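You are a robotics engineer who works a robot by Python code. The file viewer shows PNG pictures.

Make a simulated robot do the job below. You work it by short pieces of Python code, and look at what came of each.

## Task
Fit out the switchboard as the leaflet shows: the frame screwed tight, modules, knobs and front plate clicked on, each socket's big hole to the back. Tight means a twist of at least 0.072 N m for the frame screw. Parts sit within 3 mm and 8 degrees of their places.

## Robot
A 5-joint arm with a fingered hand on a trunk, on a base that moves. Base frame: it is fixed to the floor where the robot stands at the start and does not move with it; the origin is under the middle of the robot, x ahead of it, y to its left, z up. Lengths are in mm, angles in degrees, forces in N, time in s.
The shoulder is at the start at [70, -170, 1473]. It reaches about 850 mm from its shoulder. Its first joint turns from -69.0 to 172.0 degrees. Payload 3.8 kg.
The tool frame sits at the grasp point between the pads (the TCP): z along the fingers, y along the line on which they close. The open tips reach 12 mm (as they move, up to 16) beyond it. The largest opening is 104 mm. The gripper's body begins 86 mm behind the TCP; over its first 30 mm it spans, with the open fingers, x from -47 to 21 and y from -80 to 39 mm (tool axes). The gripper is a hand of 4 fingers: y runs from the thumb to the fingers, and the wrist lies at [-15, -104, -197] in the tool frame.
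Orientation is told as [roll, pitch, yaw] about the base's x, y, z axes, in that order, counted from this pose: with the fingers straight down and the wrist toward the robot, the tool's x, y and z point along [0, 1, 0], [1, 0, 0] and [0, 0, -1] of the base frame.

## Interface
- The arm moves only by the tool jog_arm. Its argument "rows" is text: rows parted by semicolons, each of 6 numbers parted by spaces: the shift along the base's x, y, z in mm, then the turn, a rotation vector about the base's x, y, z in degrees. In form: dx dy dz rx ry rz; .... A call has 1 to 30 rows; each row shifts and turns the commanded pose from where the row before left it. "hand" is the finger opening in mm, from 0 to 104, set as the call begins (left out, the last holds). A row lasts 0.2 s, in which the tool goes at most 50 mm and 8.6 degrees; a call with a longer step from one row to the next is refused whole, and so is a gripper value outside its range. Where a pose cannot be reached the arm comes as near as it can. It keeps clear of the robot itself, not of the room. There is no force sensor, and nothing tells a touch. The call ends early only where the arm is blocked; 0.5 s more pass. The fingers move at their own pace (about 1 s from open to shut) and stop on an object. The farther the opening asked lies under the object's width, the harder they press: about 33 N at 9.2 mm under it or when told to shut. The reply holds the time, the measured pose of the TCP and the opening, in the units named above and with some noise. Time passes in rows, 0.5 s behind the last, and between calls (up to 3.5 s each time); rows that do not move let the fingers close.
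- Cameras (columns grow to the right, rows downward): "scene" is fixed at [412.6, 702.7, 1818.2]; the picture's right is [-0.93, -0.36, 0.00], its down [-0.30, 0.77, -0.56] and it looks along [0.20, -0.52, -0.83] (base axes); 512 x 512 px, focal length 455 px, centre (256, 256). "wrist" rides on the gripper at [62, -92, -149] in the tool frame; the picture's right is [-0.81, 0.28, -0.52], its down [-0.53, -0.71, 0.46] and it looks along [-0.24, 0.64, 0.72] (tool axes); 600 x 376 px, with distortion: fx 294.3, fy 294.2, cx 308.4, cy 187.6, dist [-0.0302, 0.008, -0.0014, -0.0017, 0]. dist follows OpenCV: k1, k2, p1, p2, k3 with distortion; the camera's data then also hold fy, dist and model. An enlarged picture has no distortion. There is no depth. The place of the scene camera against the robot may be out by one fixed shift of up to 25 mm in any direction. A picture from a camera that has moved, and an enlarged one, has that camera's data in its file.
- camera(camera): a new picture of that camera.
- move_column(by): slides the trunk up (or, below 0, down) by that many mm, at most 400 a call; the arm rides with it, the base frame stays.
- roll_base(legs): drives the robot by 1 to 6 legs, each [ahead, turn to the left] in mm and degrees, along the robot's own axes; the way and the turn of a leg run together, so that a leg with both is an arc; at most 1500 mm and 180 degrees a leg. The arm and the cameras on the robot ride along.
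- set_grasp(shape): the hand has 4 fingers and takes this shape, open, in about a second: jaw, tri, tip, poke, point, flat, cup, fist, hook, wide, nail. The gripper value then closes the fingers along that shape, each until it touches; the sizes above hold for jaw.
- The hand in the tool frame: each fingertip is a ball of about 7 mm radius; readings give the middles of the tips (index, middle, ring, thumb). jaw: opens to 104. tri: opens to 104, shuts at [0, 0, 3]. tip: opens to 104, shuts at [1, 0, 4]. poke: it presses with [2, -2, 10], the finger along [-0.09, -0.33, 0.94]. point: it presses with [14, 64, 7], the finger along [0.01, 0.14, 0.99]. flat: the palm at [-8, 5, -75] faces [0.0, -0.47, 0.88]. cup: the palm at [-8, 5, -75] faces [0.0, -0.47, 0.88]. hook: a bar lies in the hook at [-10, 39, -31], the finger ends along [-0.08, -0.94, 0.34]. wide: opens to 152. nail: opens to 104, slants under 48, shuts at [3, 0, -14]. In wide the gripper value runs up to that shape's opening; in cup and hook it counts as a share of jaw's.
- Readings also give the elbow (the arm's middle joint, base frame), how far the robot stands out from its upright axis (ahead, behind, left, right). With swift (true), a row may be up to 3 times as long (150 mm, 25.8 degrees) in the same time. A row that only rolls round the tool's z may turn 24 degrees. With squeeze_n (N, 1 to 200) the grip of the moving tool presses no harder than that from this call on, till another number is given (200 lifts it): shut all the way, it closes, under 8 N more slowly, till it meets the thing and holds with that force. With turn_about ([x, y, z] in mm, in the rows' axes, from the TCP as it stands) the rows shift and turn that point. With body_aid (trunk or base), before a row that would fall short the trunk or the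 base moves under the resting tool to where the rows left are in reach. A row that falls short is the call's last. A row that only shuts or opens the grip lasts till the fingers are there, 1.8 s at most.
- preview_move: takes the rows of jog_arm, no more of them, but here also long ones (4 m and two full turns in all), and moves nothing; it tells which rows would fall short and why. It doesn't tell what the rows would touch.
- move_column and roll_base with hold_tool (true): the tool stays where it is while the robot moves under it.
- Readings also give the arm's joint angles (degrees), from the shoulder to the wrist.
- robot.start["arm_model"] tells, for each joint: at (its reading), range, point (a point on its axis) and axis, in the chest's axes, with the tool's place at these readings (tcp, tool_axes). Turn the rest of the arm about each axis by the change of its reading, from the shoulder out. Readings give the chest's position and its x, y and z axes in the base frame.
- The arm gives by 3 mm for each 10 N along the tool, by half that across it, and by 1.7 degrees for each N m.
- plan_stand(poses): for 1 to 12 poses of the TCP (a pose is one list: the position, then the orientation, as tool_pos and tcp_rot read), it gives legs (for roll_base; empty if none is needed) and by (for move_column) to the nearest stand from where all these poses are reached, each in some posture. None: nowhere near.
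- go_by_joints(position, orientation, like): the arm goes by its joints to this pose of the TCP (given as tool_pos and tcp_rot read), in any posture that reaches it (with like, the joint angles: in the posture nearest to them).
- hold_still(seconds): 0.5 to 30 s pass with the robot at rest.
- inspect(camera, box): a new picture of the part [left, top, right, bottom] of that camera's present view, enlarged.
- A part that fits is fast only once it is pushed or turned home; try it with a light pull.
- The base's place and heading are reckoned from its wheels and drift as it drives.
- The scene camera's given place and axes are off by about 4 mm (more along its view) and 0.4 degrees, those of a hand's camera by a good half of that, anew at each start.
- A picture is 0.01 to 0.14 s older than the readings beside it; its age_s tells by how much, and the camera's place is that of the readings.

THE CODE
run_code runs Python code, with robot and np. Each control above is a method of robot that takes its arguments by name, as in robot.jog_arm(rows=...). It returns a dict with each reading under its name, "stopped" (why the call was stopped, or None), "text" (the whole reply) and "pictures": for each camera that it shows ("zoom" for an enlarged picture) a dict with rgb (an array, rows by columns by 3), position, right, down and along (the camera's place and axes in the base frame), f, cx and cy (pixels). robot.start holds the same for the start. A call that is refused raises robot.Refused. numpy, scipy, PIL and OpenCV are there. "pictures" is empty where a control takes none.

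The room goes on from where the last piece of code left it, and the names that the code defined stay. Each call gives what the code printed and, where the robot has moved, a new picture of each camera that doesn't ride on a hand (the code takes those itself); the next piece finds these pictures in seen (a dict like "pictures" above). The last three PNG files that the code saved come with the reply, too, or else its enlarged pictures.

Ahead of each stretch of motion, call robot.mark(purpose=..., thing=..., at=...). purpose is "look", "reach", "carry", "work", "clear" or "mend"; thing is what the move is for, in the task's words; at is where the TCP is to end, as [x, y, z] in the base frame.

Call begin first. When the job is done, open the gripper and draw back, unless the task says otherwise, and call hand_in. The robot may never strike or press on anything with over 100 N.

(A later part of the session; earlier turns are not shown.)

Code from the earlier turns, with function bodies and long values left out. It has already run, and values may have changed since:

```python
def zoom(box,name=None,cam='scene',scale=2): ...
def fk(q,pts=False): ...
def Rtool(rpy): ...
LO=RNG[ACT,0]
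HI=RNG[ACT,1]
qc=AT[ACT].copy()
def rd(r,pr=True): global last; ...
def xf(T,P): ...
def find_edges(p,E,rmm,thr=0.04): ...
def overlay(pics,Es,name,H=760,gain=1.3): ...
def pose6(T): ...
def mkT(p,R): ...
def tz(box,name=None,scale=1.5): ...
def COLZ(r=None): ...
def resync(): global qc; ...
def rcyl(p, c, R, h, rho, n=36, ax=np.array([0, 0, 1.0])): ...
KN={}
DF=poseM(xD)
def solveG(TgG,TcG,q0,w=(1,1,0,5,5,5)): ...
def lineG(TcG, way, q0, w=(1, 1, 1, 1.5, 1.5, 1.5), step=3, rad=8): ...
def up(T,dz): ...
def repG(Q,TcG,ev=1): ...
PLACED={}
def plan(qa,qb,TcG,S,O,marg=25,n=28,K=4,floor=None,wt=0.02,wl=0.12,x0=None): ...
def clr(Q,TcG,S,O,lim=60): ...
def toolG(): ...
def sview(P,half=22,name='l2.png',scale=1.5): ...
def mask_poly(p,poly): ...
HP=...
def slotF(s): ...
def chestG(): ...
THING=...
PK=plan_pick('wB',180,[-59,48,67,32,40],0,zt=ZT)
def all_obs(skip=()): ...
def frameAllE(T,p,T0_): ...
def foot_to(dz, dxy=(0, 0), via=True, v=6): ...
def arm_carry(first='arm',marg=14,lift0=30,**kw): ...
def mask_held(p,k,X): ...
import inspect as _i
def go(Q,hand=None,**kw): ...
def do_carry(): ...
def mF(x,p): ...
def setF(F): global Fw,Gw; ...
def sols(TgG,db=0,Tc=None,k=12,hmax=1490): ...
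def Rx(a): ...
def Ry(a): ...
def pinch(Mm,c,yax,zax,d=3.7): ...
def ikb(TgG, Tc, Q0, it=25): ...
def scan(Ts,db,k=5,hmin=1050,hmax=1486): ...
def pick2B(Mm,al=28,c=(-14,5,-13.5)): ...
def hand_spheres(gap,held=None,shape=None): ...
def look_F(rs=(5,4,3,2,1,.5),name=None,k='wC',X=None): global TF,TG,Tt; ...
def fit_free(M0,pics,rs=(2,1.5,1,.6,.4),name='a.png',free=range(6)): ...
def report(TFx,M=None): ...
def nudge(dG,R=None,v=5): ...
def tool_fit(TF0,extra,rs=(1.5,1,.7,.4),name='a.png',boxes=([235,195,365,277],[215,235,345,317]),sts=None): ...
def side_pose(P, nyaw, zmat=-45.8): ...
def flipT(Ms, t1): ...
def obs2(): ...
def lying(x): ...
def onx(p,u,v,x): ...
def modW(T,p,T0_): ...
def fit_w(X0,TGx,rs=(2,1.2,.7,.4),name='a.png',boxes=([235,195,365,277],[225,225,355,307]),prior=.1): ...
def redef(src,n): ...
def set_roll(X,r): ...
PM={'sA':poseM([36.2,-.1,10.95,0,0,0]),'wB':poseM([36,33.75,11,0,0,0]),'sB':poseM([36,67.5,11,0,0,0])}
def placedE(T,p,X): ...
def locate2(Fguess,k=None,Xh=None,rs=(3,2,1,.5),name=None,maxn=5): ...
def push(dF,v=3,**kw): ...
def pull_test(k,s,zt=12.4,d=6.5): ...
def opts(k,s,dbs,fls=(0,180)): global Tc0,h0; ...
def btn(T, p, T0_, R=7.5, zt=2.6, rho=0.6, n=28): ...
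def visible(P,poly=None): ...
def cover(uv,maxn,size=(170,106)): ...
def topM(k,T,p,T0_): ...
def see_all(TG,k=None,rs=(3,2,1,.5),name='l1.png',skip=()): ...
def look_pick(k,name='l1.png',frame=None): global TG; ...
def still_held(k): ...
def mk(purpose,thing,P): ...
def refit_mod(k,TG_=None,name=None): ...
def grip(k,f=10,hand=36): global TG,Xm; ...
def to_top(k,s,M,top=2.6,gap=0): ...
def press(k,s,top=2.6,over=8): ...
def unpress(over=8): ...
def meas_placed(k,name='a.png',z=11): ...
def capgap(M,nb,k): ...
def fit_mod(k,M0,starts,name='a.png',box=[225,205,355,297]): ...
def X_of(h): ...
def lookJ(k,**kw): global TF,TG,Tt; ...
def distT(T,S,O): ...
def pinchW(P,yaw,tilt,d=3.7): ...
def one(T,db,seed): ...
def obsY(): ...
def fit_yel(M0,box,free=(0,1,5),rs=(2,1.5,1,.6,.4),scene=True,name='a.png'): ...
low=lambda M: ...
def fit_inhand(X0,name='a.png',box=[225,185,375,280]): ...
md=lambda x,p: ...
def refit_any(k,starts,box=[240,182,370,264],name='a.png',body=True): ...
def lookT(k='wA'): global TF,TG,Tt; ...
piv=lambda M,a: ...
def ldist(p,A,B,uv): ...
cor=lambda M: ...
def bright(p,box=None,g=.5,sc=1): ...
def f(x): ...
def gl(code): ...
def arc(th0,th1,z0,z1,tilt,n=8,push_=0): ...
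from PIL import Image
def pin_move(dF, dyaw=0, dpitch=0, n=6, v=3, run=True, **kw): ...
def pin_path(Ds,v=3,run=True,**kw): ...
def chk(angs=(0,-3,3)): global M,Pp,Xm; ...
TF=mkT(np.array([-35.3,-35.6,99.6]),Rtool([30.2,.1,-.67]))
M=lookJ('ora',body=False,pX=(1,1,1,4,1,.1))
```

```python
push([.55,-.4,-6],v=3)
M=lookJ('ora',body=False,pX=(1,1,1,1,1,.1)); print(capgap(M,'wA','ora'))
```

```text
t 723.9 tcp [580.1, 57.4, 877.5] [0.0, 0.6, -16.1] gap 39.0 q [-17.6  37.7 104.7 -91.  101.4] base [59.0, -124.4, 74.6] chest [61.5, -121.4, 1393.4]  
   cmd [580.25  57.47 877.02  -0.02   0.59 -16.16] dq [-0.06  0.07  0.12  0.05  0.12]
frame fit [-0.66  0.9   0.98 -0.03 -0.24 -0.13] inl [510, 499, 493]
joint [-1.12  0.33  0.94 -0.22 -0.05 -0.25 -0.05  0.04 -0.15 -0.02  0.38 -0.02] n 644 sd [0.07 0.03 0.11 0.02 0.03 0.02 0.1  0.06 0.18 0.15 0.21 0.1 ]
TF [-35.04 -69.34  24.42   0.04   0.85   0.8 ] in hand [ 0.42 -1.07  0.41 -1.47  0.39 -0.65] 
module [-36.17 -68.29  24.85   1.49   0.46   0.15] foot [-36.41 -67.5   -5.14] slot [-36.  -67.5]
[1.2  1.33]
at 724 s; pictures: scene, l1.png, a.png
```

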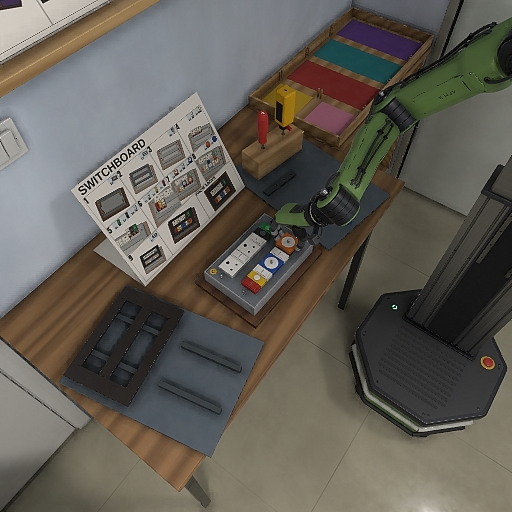

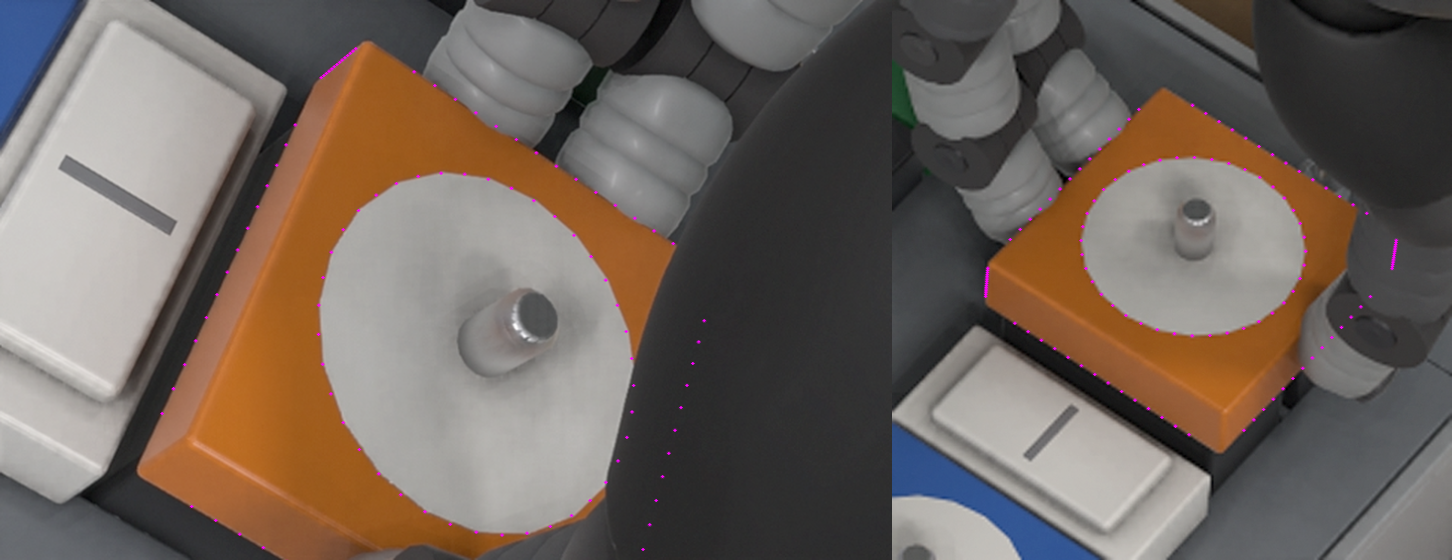

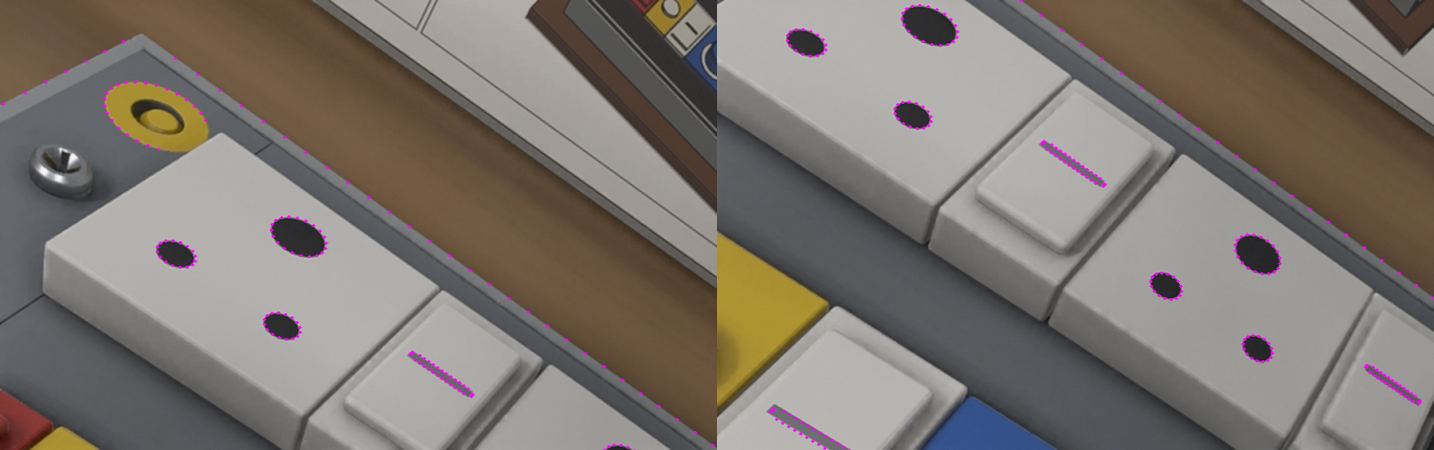

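```python
mk('work',THING['ora'],xf(DF,TF[:3,3]+[0,.2,-10]))
push([0,.2,-10],v=4,squeeze_n=14)
M=lookJ('ora',body=False,pX=(1,1,1,1,1,.1)); print(capgap(M,'wA','ora'))
```

```text
t 724.8 tcp [581.1, 57.1, 869.3] [-0.2, 1.1, -16.2] gap 37.4 q [-17.   36.9 102.6 -89.6 100.7] base [59.0, -124.4, 74.6] chest [60.5, -121.5, 1393.4]  
   cmd [580.03  57.84 868.11   0.16   1.22 -16.13] dq [ 0.27 -0.05 -0.16 -0.43 -0.32]
frame fit [ 0.54 -0.33 -1.4  -0.11 -0.09 -0.05] inl [520, 517, 511]
joint [ 0.91  0.18 -0.95  0.09 -0.07  0.09  0.51 -0.23  1.61  0.19 -0.7   0.47] n 618 sd [0.08 0.04 0.09 0.02 0.02 0.02 0.1  0.06 0.17 0.19 0.23 0.12]
TF [-33.98 -68.79  15.3   -0.15   1.51   0.87] in hand [ 0.94 -1.26  2.02 -1.27 -0.29 -0.16] 
module [-35.59 -67.54  17.36   1.12   1.81   0.71] foot [-36.54 -66.97 -12.61] slot [-36.  -67.5]
[0.75 0.44]
at 725 s; pictures: scene, l1.png, a.png
```

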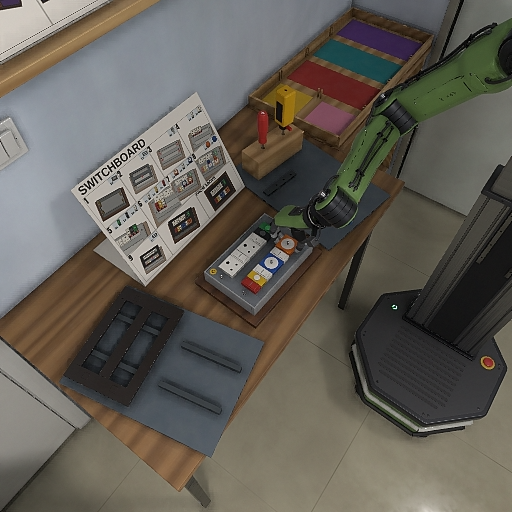

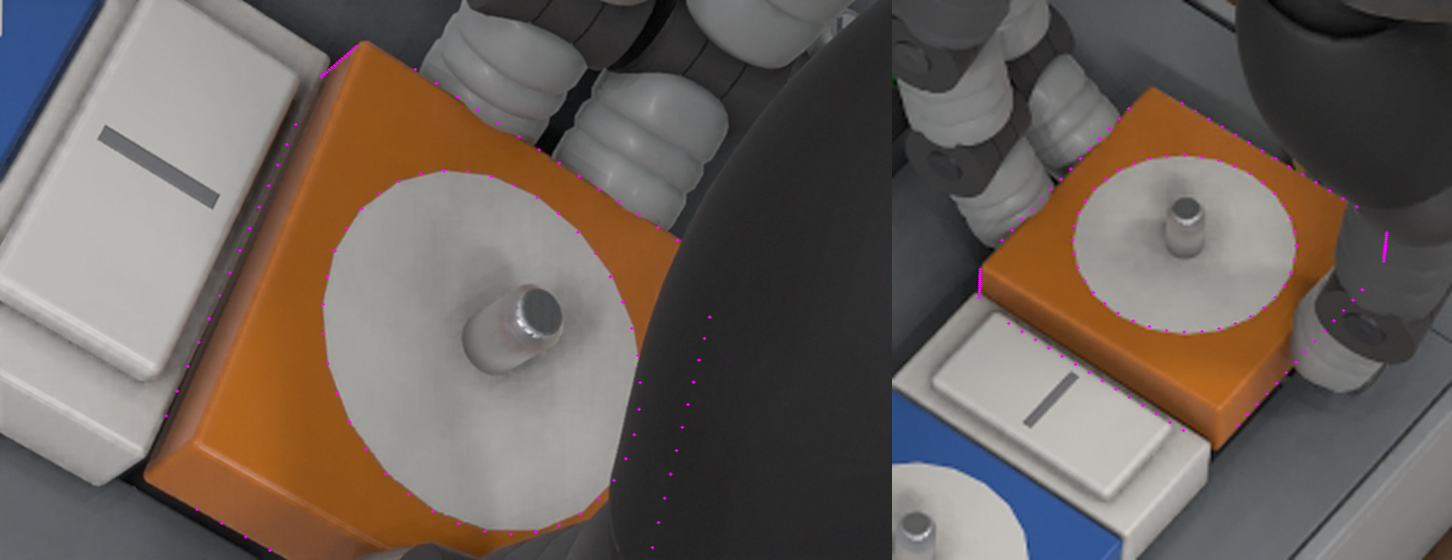

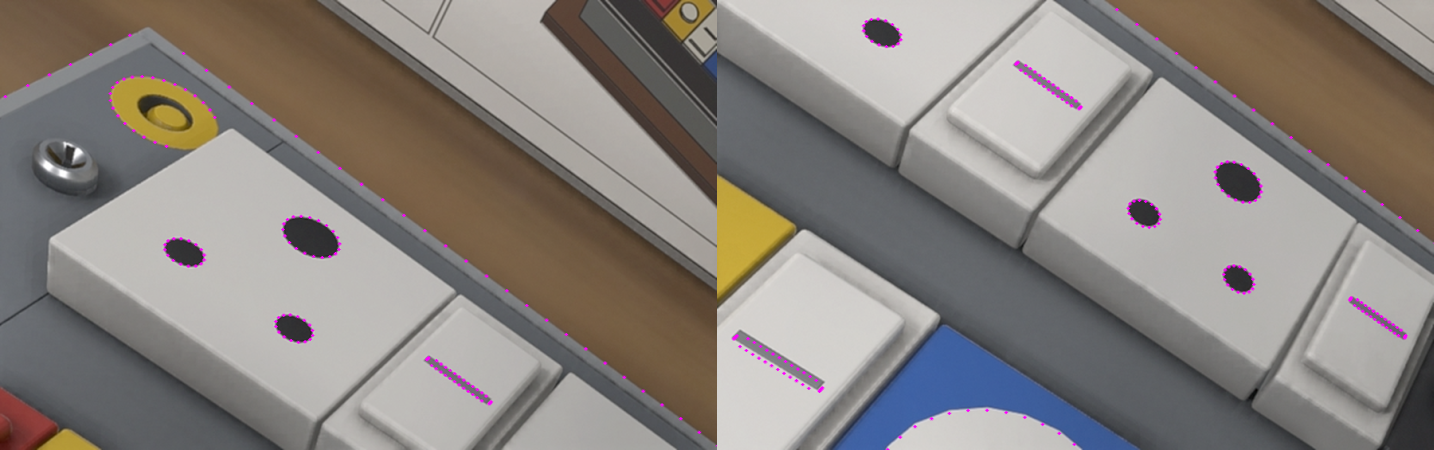

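```python
M=to_top('ora','F6',M,top=0,gap=18)
```

```text
t 726.9 tcp [580.3, 58.7, 883.7] [0.4, 0.2, -16.7] gap 53.5 q [-17.6  38.  105.8 -92.4 102. ] base [59.0, -124.4, 74.6] chest [61.3, -121.4, 1393.4]  
   cmd [579.89  58.9  884.22  -0.09   0.19 -17.08] dq [-0.54  0.17  0.23  0.69  0.28]
t 728.2 tcp [580.1, 58.9, 883.3] [0.4, 0.2, -16.7] gap 19.3 q [-17.5  37.9 105.8 -92.3 102. ] base [59.0, -124.4, 74.6] chest [61.3, -121.3, 1393.4]  
frame fit [ 2.01  0.43 -0.44  0.05 -0.06 -0.  ] inl [585, 580, 580]
TF [-36.63 -68.75  30.45   0.34   0.64   0.3 ]
[[8.3, 15.8, 4.1], [-8.9, 16.4, 3.9], [-25.2, -7.9, -55.0], [-0.2, -16.6, 2.4]]
ora 97 [-35.55 -68.11  16.48   0.97   1.38   0.67]
at 728 s; pictures: scene, a.png
```

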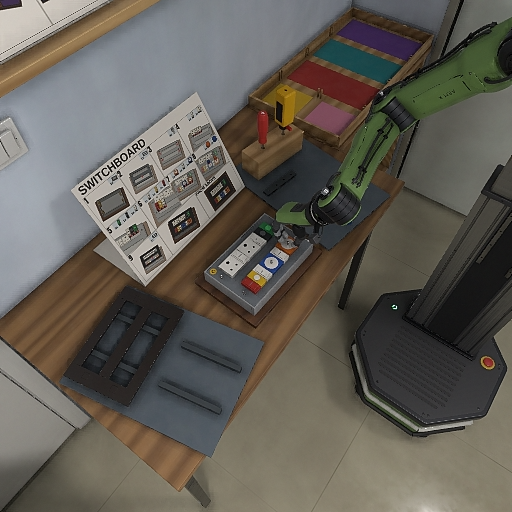

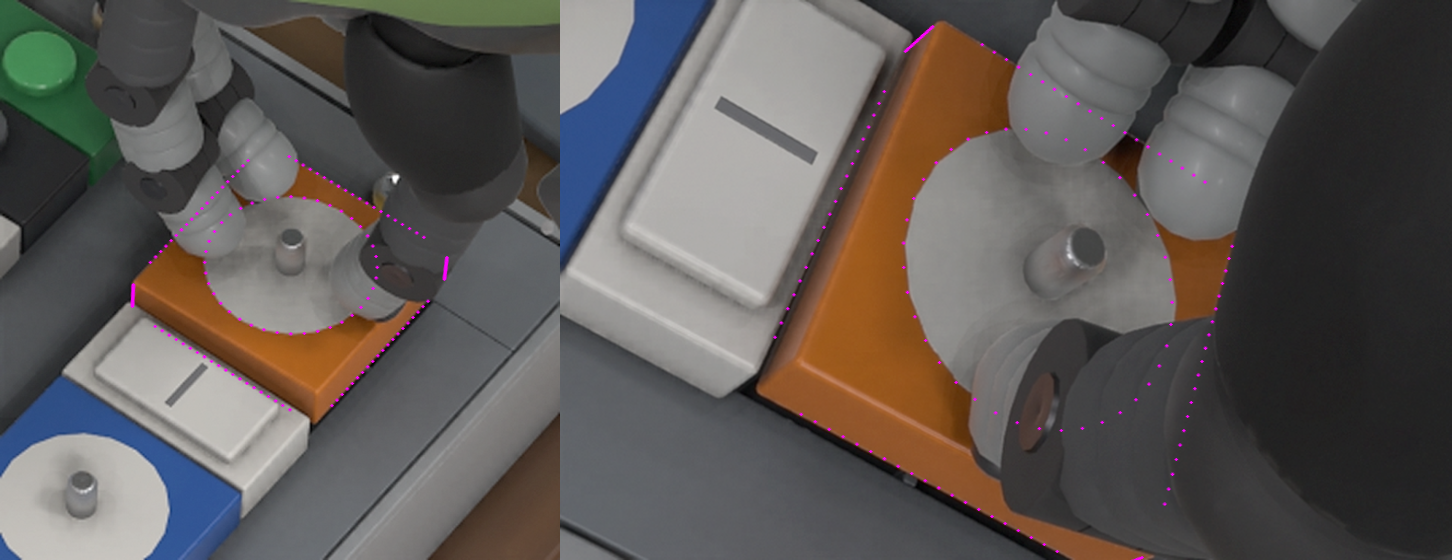

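```python
M=press('ora','F6',top=-1.2,over=7)
```

```text
t 729.5 tcp [580.3, 60.1, 877.4] [0.6, 0.7, -16.5] gap 19.0 q [-16.9  37.3 103.5 -90.2 101.3] base [59.0, -124.4, 74.6] chest [58.2, -122.9, 1395.7]  
   cmd [579.25  57.07 870.42   0.53   1.19 -16.66] dq [ 0.28  0.44  1.04 -1.19 -0.26]
frame fit [-0.29 -0.43 -0.74  0.04 -0.14  0.12] inl [551, 550, 550]
TF [-36.21 -67.56  23.14   0.46   1.25   0.48]
[[8.3, 15.8, 4.1], [-8.7, 15.6, 3.7], [-25.2, -7.9, -55.0], [-0.2, -16.6, 2.4]]
ora 118 [-36.63 -67.49  11.03   0.1   -0.2   -0.15]
at 730 s; pictures: scene, a.png
```

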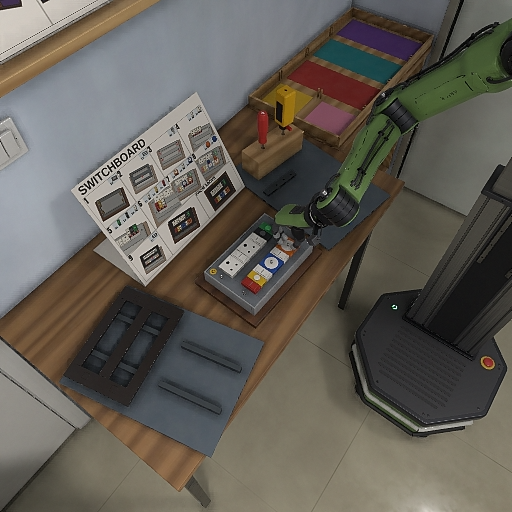

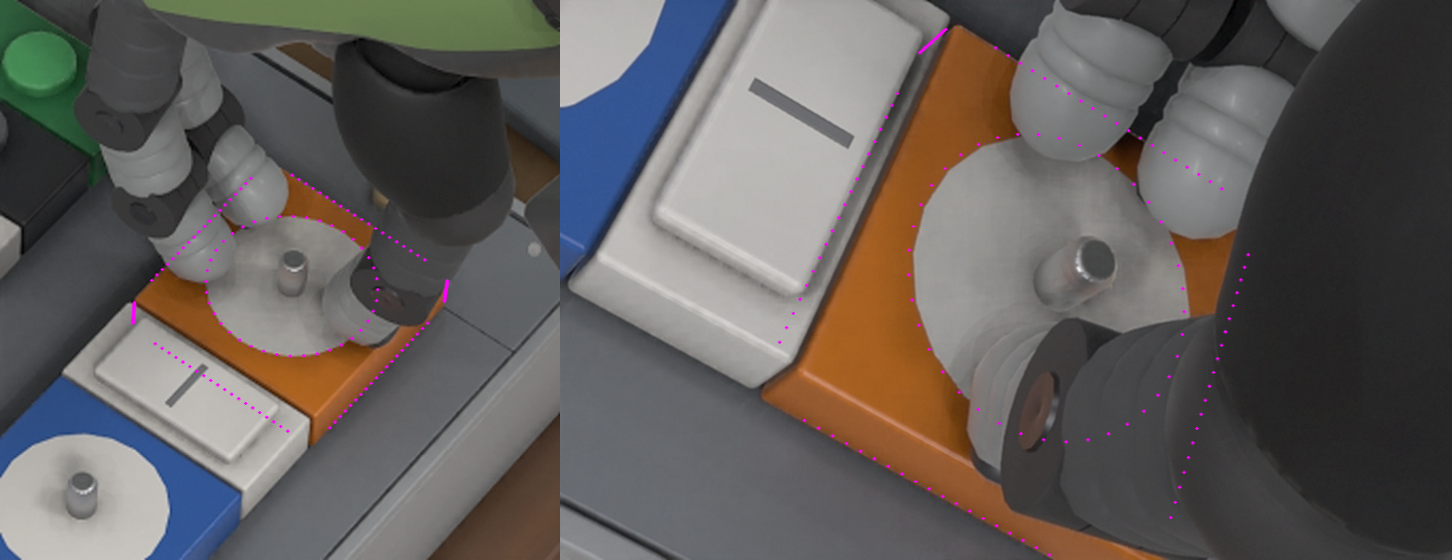

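```python
unpress(7); M=pull_test('ora','F6')
```

```text
t 730.6 tcp [580.5, 59.4, 876.6] [0.3, 0.7, -16.6] gap 15.5 q [-17.   37.4 104.1 -90.9 101.5] base [59.0, -124.4, 74.6] chest [59.6, -121.3, 1393.5]  
   cmd [579.95  63.55 884.13   0.44   0.32 -16.42] dq [-0.3  -0.4  -1.09  1.26  0.2 ]
frame fit [-0.51  0.73  0.76  0.07 -0.1  -0.12] inl [523, 521, 508]
TF [-34.92 -67.1   23.47   0.29   1.15   0.43]
t 732.6 tcp [581.7, 58.7, 867.3] [-0.2, 1.5, -17.1] gap 53.9 q [-16.4  36.4 101.9 -89.8 101.1] base [59.0, -124.4, 74.6] chest [59.8, -121.3, 1393.7]  
   cmd [579.27  59.87 866.01   0.13   1.5  -16.99] dq [ 0.11 -0.08 -0.04 -0.38 -0.07]
frame fit [ 0.21  0.81  1.45  0.05 -0.04  0.07] inl [530, 527, 526]
TF [-35.58 -68.3   13.09  -0.19   1.91  -0.15]
t 733.9 tcp [581.5, 58.6, 867.3] [-0.2, 1.5, -17.1] gap 39.1 q [-16.5  36.4 102.  -89.8 101.1] base [59.0, -124.4, 74.6] chest [59.8, -121.2, 1393.7]  
[[9.4, 25.9, 3.5], [-9.2, 25.4, 4.1], [-25.2, -7.6, -61.0], [-0.1, -27.6, 2.5]]
t 735.0 tcp [580.5, 59.8, 872.8] [-0.1, 1.0, -17.3] gap 37.2 q [-16.5  36.9 103.1 -91.1 101.2] base [59.0, -124.4, 74.6] chest [59.5, -121.2, 1393.7]  
   cmd [578.11  58.9  872.48  -0.17   1.06 -17.16] dq [ 0.18  0.03 -0.15 -0.1  -0.11]
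[[9.3, 23.9, 2.9], [-9.8, 23.7, 3.8], [-24.7, -5.9, -61.6], [0.0, -23.4, 1.8]]
frame fit [ 0.92  0.57 -2.36  0.05 -0.1  -0.  ] inl [553, 553, 550]
TF [-35.61 -67.36  20.46  -0.2    1.45  -0.24]
ora 123 [-36.35 -67.98  10.22   0.11  -0.61   0.2 ]
at 735 s; pictures: scene, a.png
```

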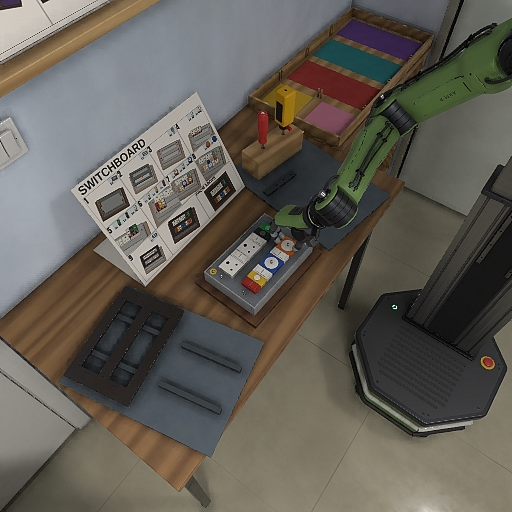

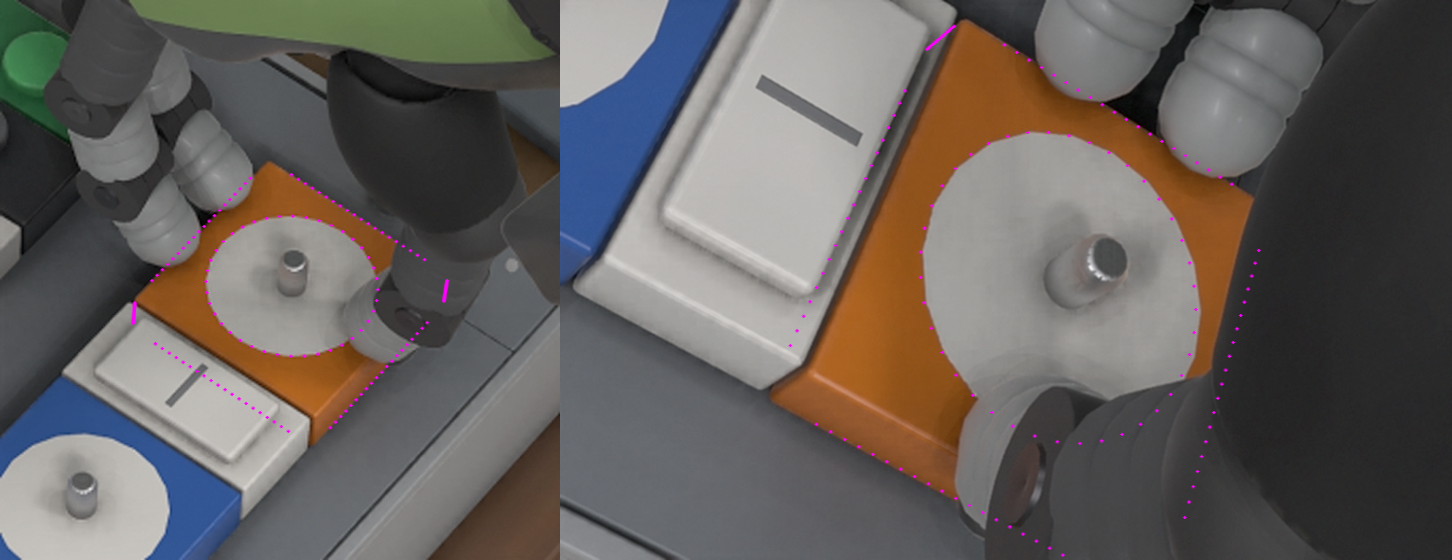

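```python
PLACED['ora']=slotF('F6'); PM['ora']=M; frameAllE.c.clear()
w=robot.camera(camera='wrist')['pictures']['wrist']; Image.fromarray(w['rgb']).resize((1200,752)).save('w.png')
p=sview([-115.5,-273.3,-38],half=8,name='z1.png',scale=1.5)
p=sview([-95.1,-349.8,-38],half=8,name='z2.png',scale=1.5)
```

```text
at 735 s; pictures: w.png, z1.png, z2.png
```

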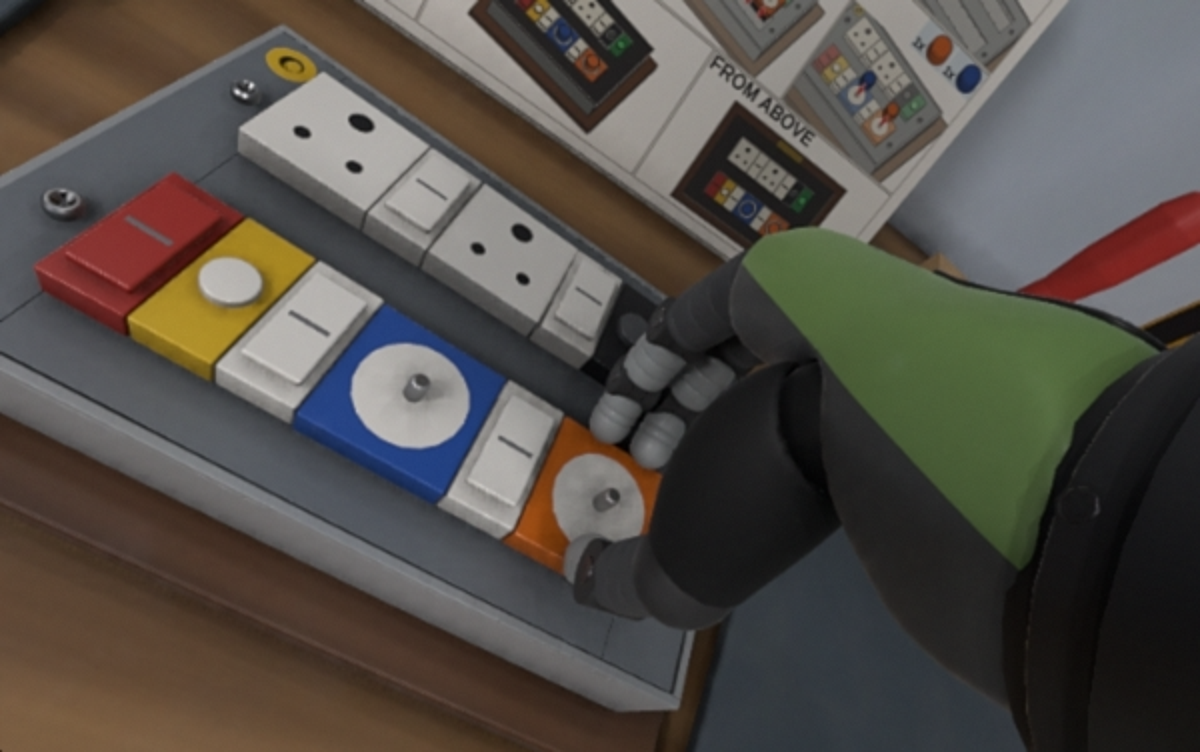

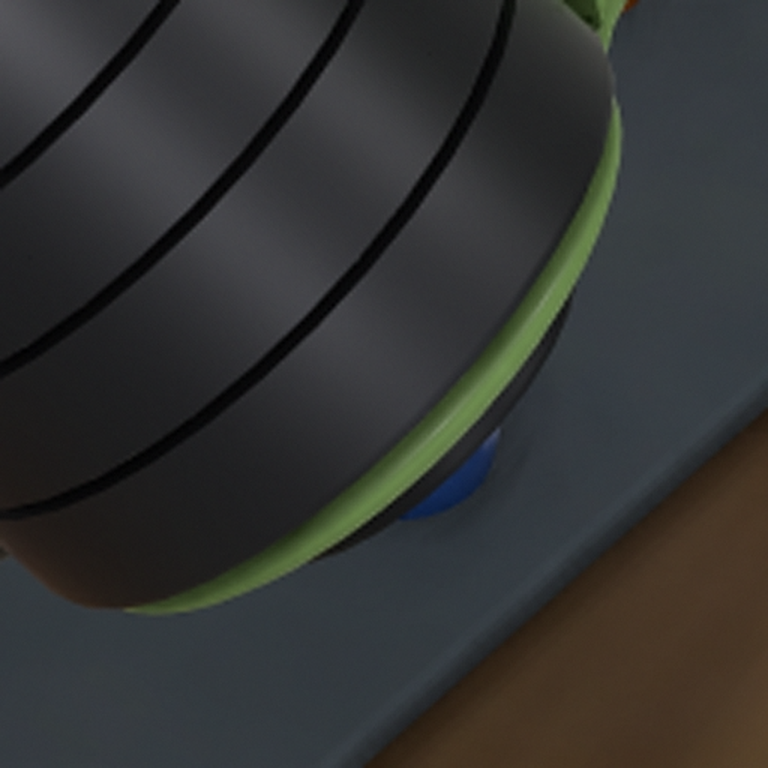

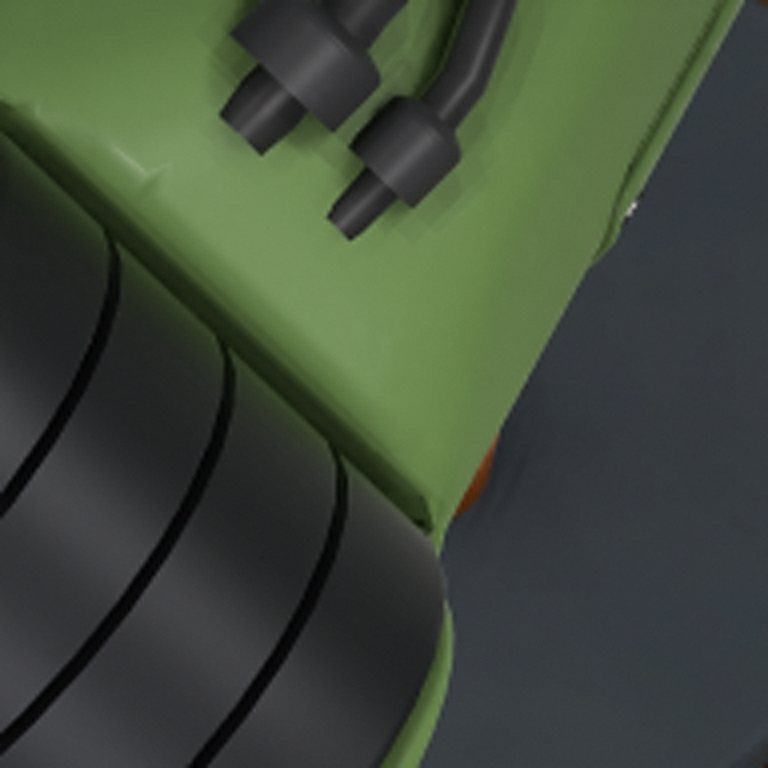

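```python
a=zoom([185,120,235,175],'z1.png','scene',2); b=zoom([165,165,240,245],'z2.png','scene',2); c=zoom([130,230,180,280],'z3.png','scene',2)
```

```text
at 735 s; pictures: z1.png, z2.png, z3.png
```

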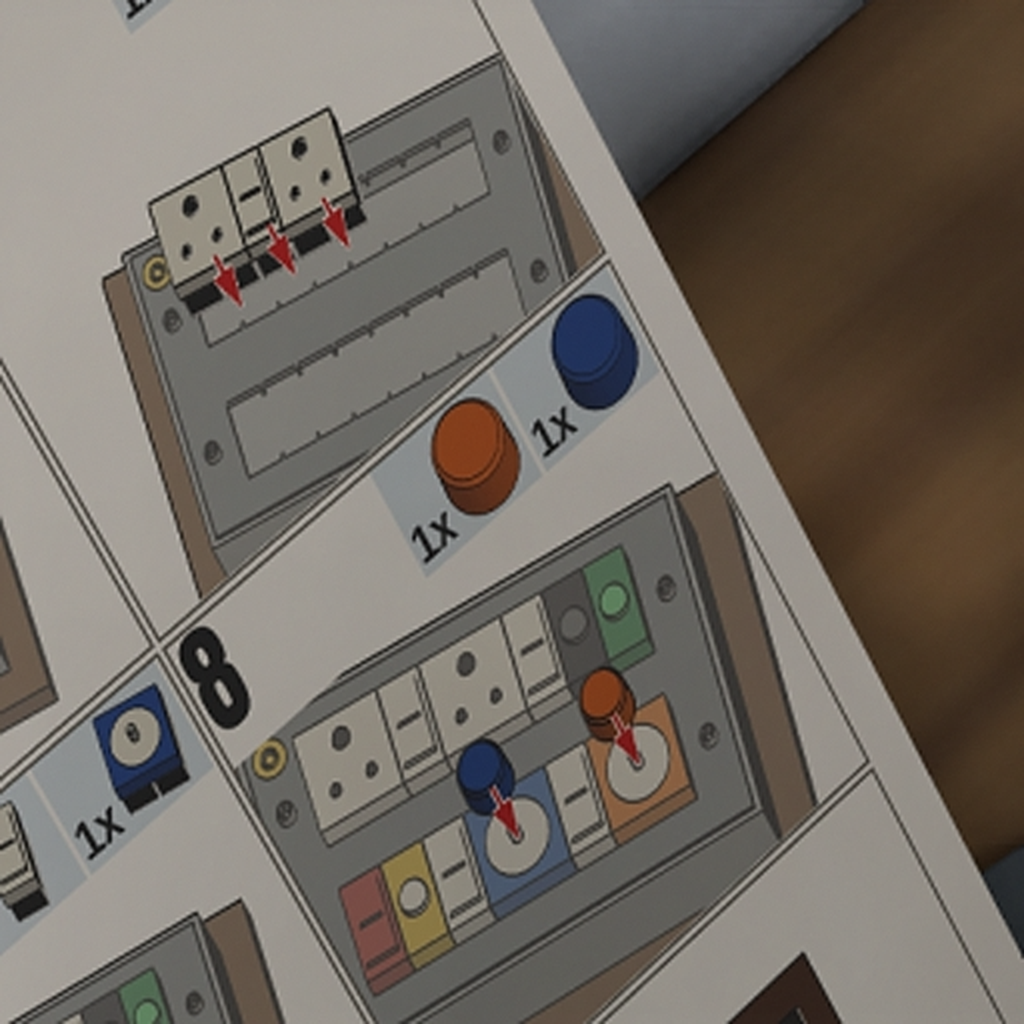

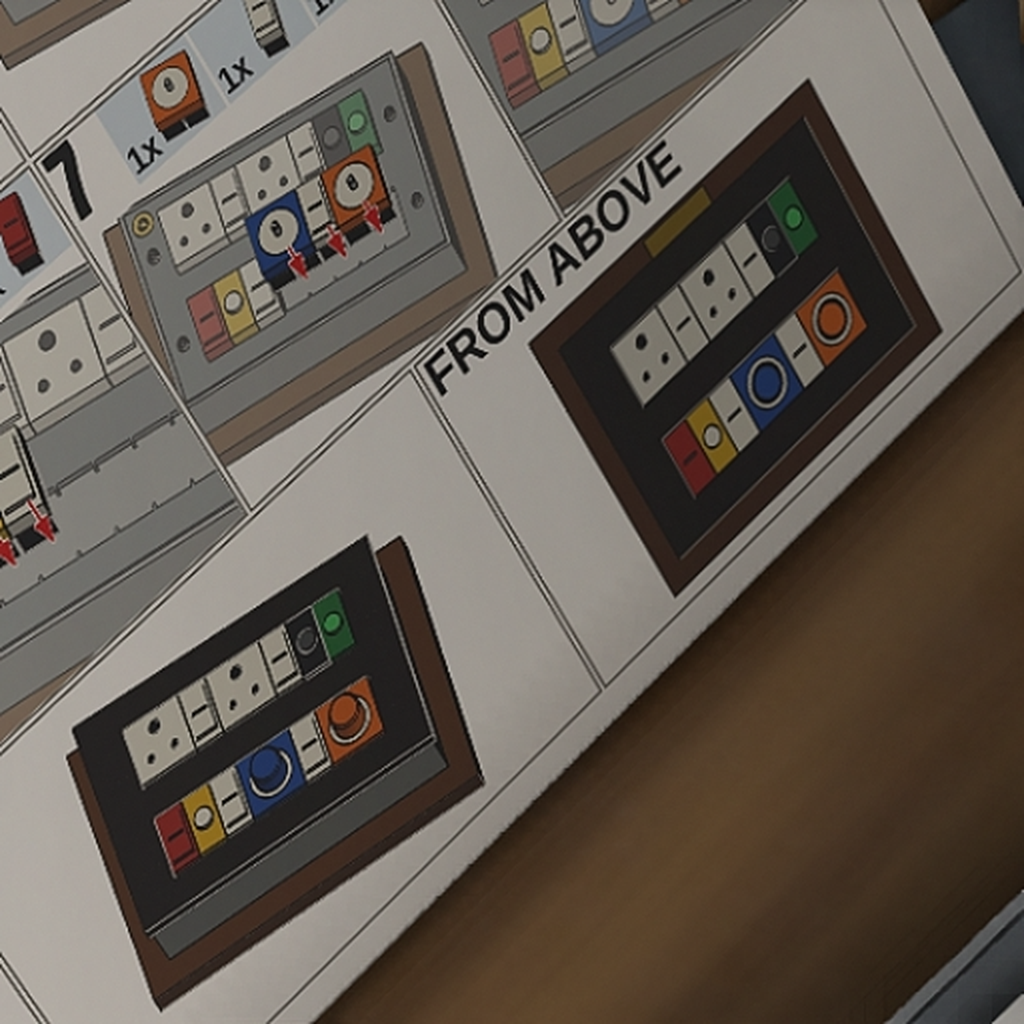

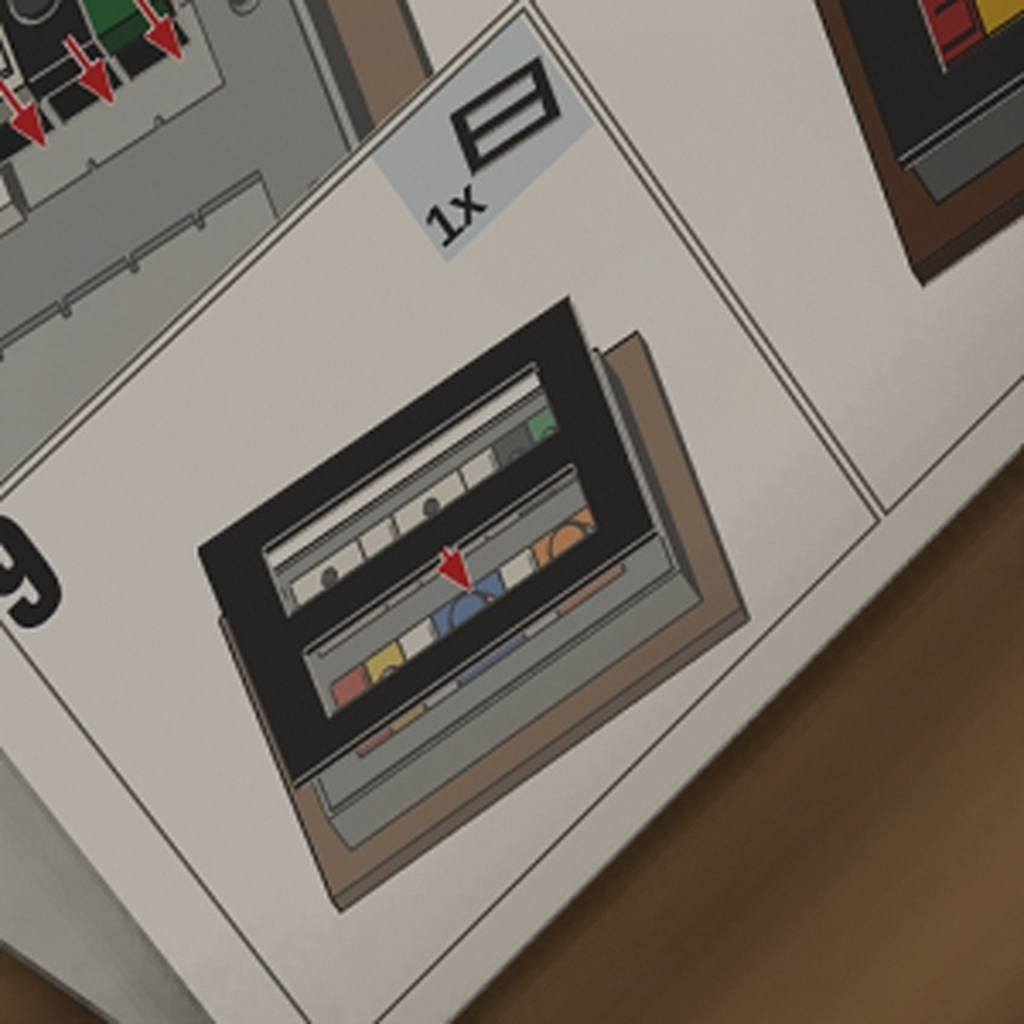

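```python
Tc0=chestG(); h0=COLZ(); print(h0)
def sc_(P,yaws,db):
    Ts=[mkT(np.array(P,float),Rtool([0,0,y])) for y in yaws]; Q_,h_,m_=scan(Ts,db,k=8,hmax=1490)
    for y,q,h,m in zip(yaws,Q_,h_,m_):
        if m>=0: print('  db',db,'yaw',y,q.round(0).astype(int),int(h),int(m))
for nm,P in (('kb',[*KN['kb'][:2],-33]),('ko',[*KN['ko'][:2],-33])):
    print(nm); sc_(P,range(-180,180,15),0)
for nm,P in (('blu',xf(DF,[-36,0,25])),('ora',xf(DF,[-36,-67.5,25]))):
    print(nm); sc_(P,range(-180,180,15),0)
```

```text
1396.0
kb
  db 0 yaw -45 [-35  26 103 -97 144] 1418 18
  db 0 yaw -30 [ -46   35  122 -101  139] 1342 14
  db 0 yaw -15 [ -56   47  135 -100  138] 1286 8
  db 0 yaw 90 [-54  38  86   5  36] 1450 12
  db 0 yaw 105 [-62  49  94   9  35] 1402 3
ko
  db 0 yaw -45 [-42  27  95 -81 147] 1456 23
  db 0 yaw -30 [-59  39 119 -87 148] 1359 7
  db 0 yaw 90 [-54  34  70  21  33] 1475 12
  db 0 yaw 105 [-64  44  81  23  30] 1422 1
blu
  db 0 yaw -180 [-65 120  73  61  37] 1247 0
  db 0 yaw -75 [ 30  24  31 -96 145] 1470 19
  db 0 yaw -60 [  17   28   68 -115  133] 1393 0
  db 0 yaw -15 [   2   37  103 -113  100] 1306 1
  db 0 yaw 0 [  -4   38  104 -100   91] 1335 15
  db 0 yaw 15 [-10  38 102 -84  83] 1371 31
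  db 0 yaw 30 [-13  36  95 -66  72] 1417 49
  db 0 yaw 60 [-62 107 112 -40 131] 1307 4
  db 0 yaw 75 [-55  97 108 -27 108] 1308 11
  db 0 yaw 90 [-53  94 103 -12  93] 1312 13
  db 0 yaw 105 [-53  96  97   2  82] 1308 12
  db 0 yaw 120 [-54  99  92  16  73] 1298 11
  db 0 yaw 135 [-56 104  87  29  65] 1283 10
  db 0 yaw 150 [-58 109  82  41  56] 1267 7
  db 0 yaw 165 [-61 115  77  52  47] 1253 4
ora
  db 0 yaw -45 [   0   29   82 -106  127] 1434 8
  db 0 yaw -30 [  -7   33   96 -107  117] 1395 7
  db 0 yaw -15 [ -12   36  103 -101  108] 1381 13
  db 0 yaw 0 [-18  39 107 -92 100] 1383 23
  db 0 yaw 15 [-23  41 107 -79  92] 1394 36
  db 0 yaw 30 [-27  43 104 -64  83] 1414 38
  db 0 yaw 45 [-27  39  94 -45  69] 1460 39
  db 0 yaw 60 [-53  80 114 -41 102] 1343 12
  db 0 yaw 75 [-52  76 107 -26  86] 1361 14
  db 0 yaw 90 [-53  79 102 -12  77] 1363 12
  db 0 yaw 105 [-55  83  98   2  70] 1357 10
  db 0 yaw 120 [-58  89  93  14  62] 1346 8
  db 0 yaw 135 [-60  95  89  26  55] 1333 5
  db 0 yaw 150 [-63 101  86  37  47] 1320 2
at 735 s; pictures: none, as the robot has not moved
```

```python
import inspect as _ii
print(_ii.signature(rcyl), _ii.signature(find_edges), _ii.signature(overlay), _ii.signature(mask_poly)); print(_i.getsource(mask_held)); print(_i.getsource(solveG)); print(HP)
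from scipy.optimize import brentq
def yaw_for(P,y0,y1,seed,Tc=None):
    Tc=chestG() if Tc is None else Tc
    def g(y): q,e=solveG(mkT(np.array(P,float),Rtool([0,0,y])),Tc,np.array(seed,float)); g.q=q; g.e=e; return e[2]
    y=brentq(g,y0,y1,xtol=.01); g(y); print('yaw',round(y,2),g.q.round(1),g.e.round(2),'margin',min((g.q-LO).min(),(HI-g.q).min()).round()); return y,g.q
resync()
yb,qb=yaw_for([*KN['kb'][:2],-34.5],-45,-30,(-40,30,110,-98,142))
yo,qo=yaw_for([*KN['ko'][:2],-34.5],-45,-30,(-50,33,107,-84,147))
yB,qB=yaw_for(xf(DF,[-36,0,27]),15,30,(-11,37,98,-75,78))
yO,qO=yaw_for(xf(DF,[-36,-67.5,27]),0,30,(-23,41,107,-79,92))
```

```text
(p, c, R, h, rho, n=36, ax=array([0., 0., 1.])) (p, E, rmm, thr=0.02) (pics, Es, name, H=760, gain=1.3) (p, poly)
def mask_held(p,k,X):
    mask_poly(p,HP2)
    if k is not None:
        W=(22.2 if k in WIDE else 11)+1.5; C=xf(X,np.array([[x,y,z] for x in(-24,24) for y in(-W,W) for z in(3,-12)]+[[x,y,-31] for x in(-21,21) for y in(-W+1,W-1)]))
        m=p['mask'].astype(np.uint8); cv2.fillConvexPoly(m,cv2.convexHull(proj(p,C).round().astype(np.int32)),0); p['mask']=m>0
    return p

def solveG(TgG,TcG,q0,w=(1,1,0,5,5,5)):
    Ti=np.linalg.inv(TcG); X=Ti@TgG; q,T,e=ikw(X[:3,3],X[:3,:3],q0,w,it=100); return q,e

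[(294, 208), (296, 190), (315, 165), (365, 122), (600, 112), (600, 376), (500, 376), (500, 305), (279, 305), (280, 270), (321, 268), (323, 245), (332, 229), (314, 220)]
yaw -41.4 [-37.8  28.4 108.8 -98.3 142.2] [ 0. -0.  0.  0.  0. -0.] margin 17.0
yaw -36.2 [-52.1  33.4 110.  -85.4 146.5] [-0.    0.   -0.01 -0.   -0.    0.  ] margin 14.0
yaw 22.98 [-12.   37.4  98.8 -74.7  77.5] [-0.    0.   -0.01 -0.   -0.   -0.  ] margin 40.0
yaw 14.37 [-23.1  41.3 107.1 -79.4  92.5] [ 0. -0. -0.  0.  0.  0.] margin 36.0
at 735 s; pictures: none, as the robot has not moved
```

```python
def plan_knob(k,y,q,hov=22,lift0=14,marg=16,gap=37):
    global PK
    resync(); Tc=chestG(); Tp=mkT(np.r_[KN[k][:2],-34.5],Rtool([0,0,y]))@mkT(np.array([0,-.8,0]),np.eye(3)); qh=lineG(Tc,[Tp,up(Tp,hov)],q)[-1]
    Qa=lineG(Tc,[up(Tc@fk(qc),lift0)],qc,step=2); S=hand_spheres(gap); O=all_obs(); Qb=plan(Qa[-1],qh,Tc,S,O,marg=marg); repG(Qb,Tc,10); clr(Qb,Tc,S,O,30)
    PK=dict(k=k,Tp=Tp,Qa=Qa,Qb=Qb,gap=gap); print('grasp',pose6(Tc@fk(lineG(Tc,[Tp],qh)[-1])))
plan_knob('kb',yb,qb); print(list(all_obs()))
```

```text
[-17.  38. 106. -94. 102.] [-49. -73.  35.] [-0.3  0.5 -3.4]
[-20.  39. 110. -98. 108.] [-54. -87.  48.] [ 1.3 -0.6 -7.7]
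[ -23.   38.  112. -100.  114.] [ -64. -121.   39.] [  0.5  -0.5 -13.1]
[ -27.   36.  112. -101.  119.] [ -77. -160.   17.] [ -1.    0.1 -19. ]
[ -29.   34.  111. -101.  124.] [ -86. -183.    5.] [ -0.9   0.5 -23.7]
[ -32.   34.  113. -102.  129.] [ -92. -198.    5.] [  0.1   0.3 -27.4]
[ -35.   33.  115. -103.  134.] [ -98. -223.    7.] [  0.2  -0.7 -31.2]
[ -37.   32.  115. -104.  138.] [-106. -251.    1.] [  0.1  -1.4 -35.8]
[ -39.   30.  114. -102.  143.] [-116. -273.  -13.] [  0.7  -0.9 -41. ]
[ -39.   30.  114. -102.  143.] [-116. -273.  -13.] [  0.7  -0.9 -41. ]
{'box': 15, 'table': 20, 'pwC': 26, 'pblk': 22, 'pgrn': 23, 'pwA': 15, 'pora': 2, 'kb': 9}
grasp [-116.1  -272.77  -34.49   -0.04    0.05  -41.42]
['block', 'yellow', 'chuck', 'red', 'box', 'leaf', 'leaf2', 'table', 'pwB', 'psB', 'psA', 'pwC', 'pblk', 'pgrn', 'pred', 'pyel', 'pwD', 'pblu', 'pwA', 'pora', 'kb', 'ko']
at 735 s; pictures: none, as the robot has not moved
```

```python
THING['kb']='blue knob'; THING['ko']='orange knob'
mk('reach',THING['kb'],PK['Tp'][:3,3])
go(np.vstack([PK['Qa'],PK['Qb'][1:]]),v=32,w=8,v0=7,v1=7)
w=robot.camera(camera='wrist')['pictures']['wrist']; Image.fromarray(w['rgb']).resize((1200,752)).save('w.png')
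TG=toolG(); print(pose6(TG),last['fingertips'])
z=tz([255,215,335,285],'z1.png',1.6)
```

```text
t 737.8 tcp [466.1, -120.4, 840.3] [1.1, -1.2, -54.6] gap 35.2 q [ -39.3   29.9  113.7 -101.9  143.3] base [59.0, -124.4, 74.6] chest [59.8, -121.2, 1393.7]  
   cmd [ 465.54 -118.72  838.68    1.04   -1.25  -54.81] dq [-0.05  0.1   0.02  0.2   0.06]
[-113.91 -273.06  -13.8     0.8    -0.89  -40.84] [[9.0, 26.9, 3.8], [-9.1, 24.8, 4.1], [-25.8, -7.0, -55.7], [0.2, -26.5, 2.9]]
at 738 s; pictures: scene, w.png, z1.png
```

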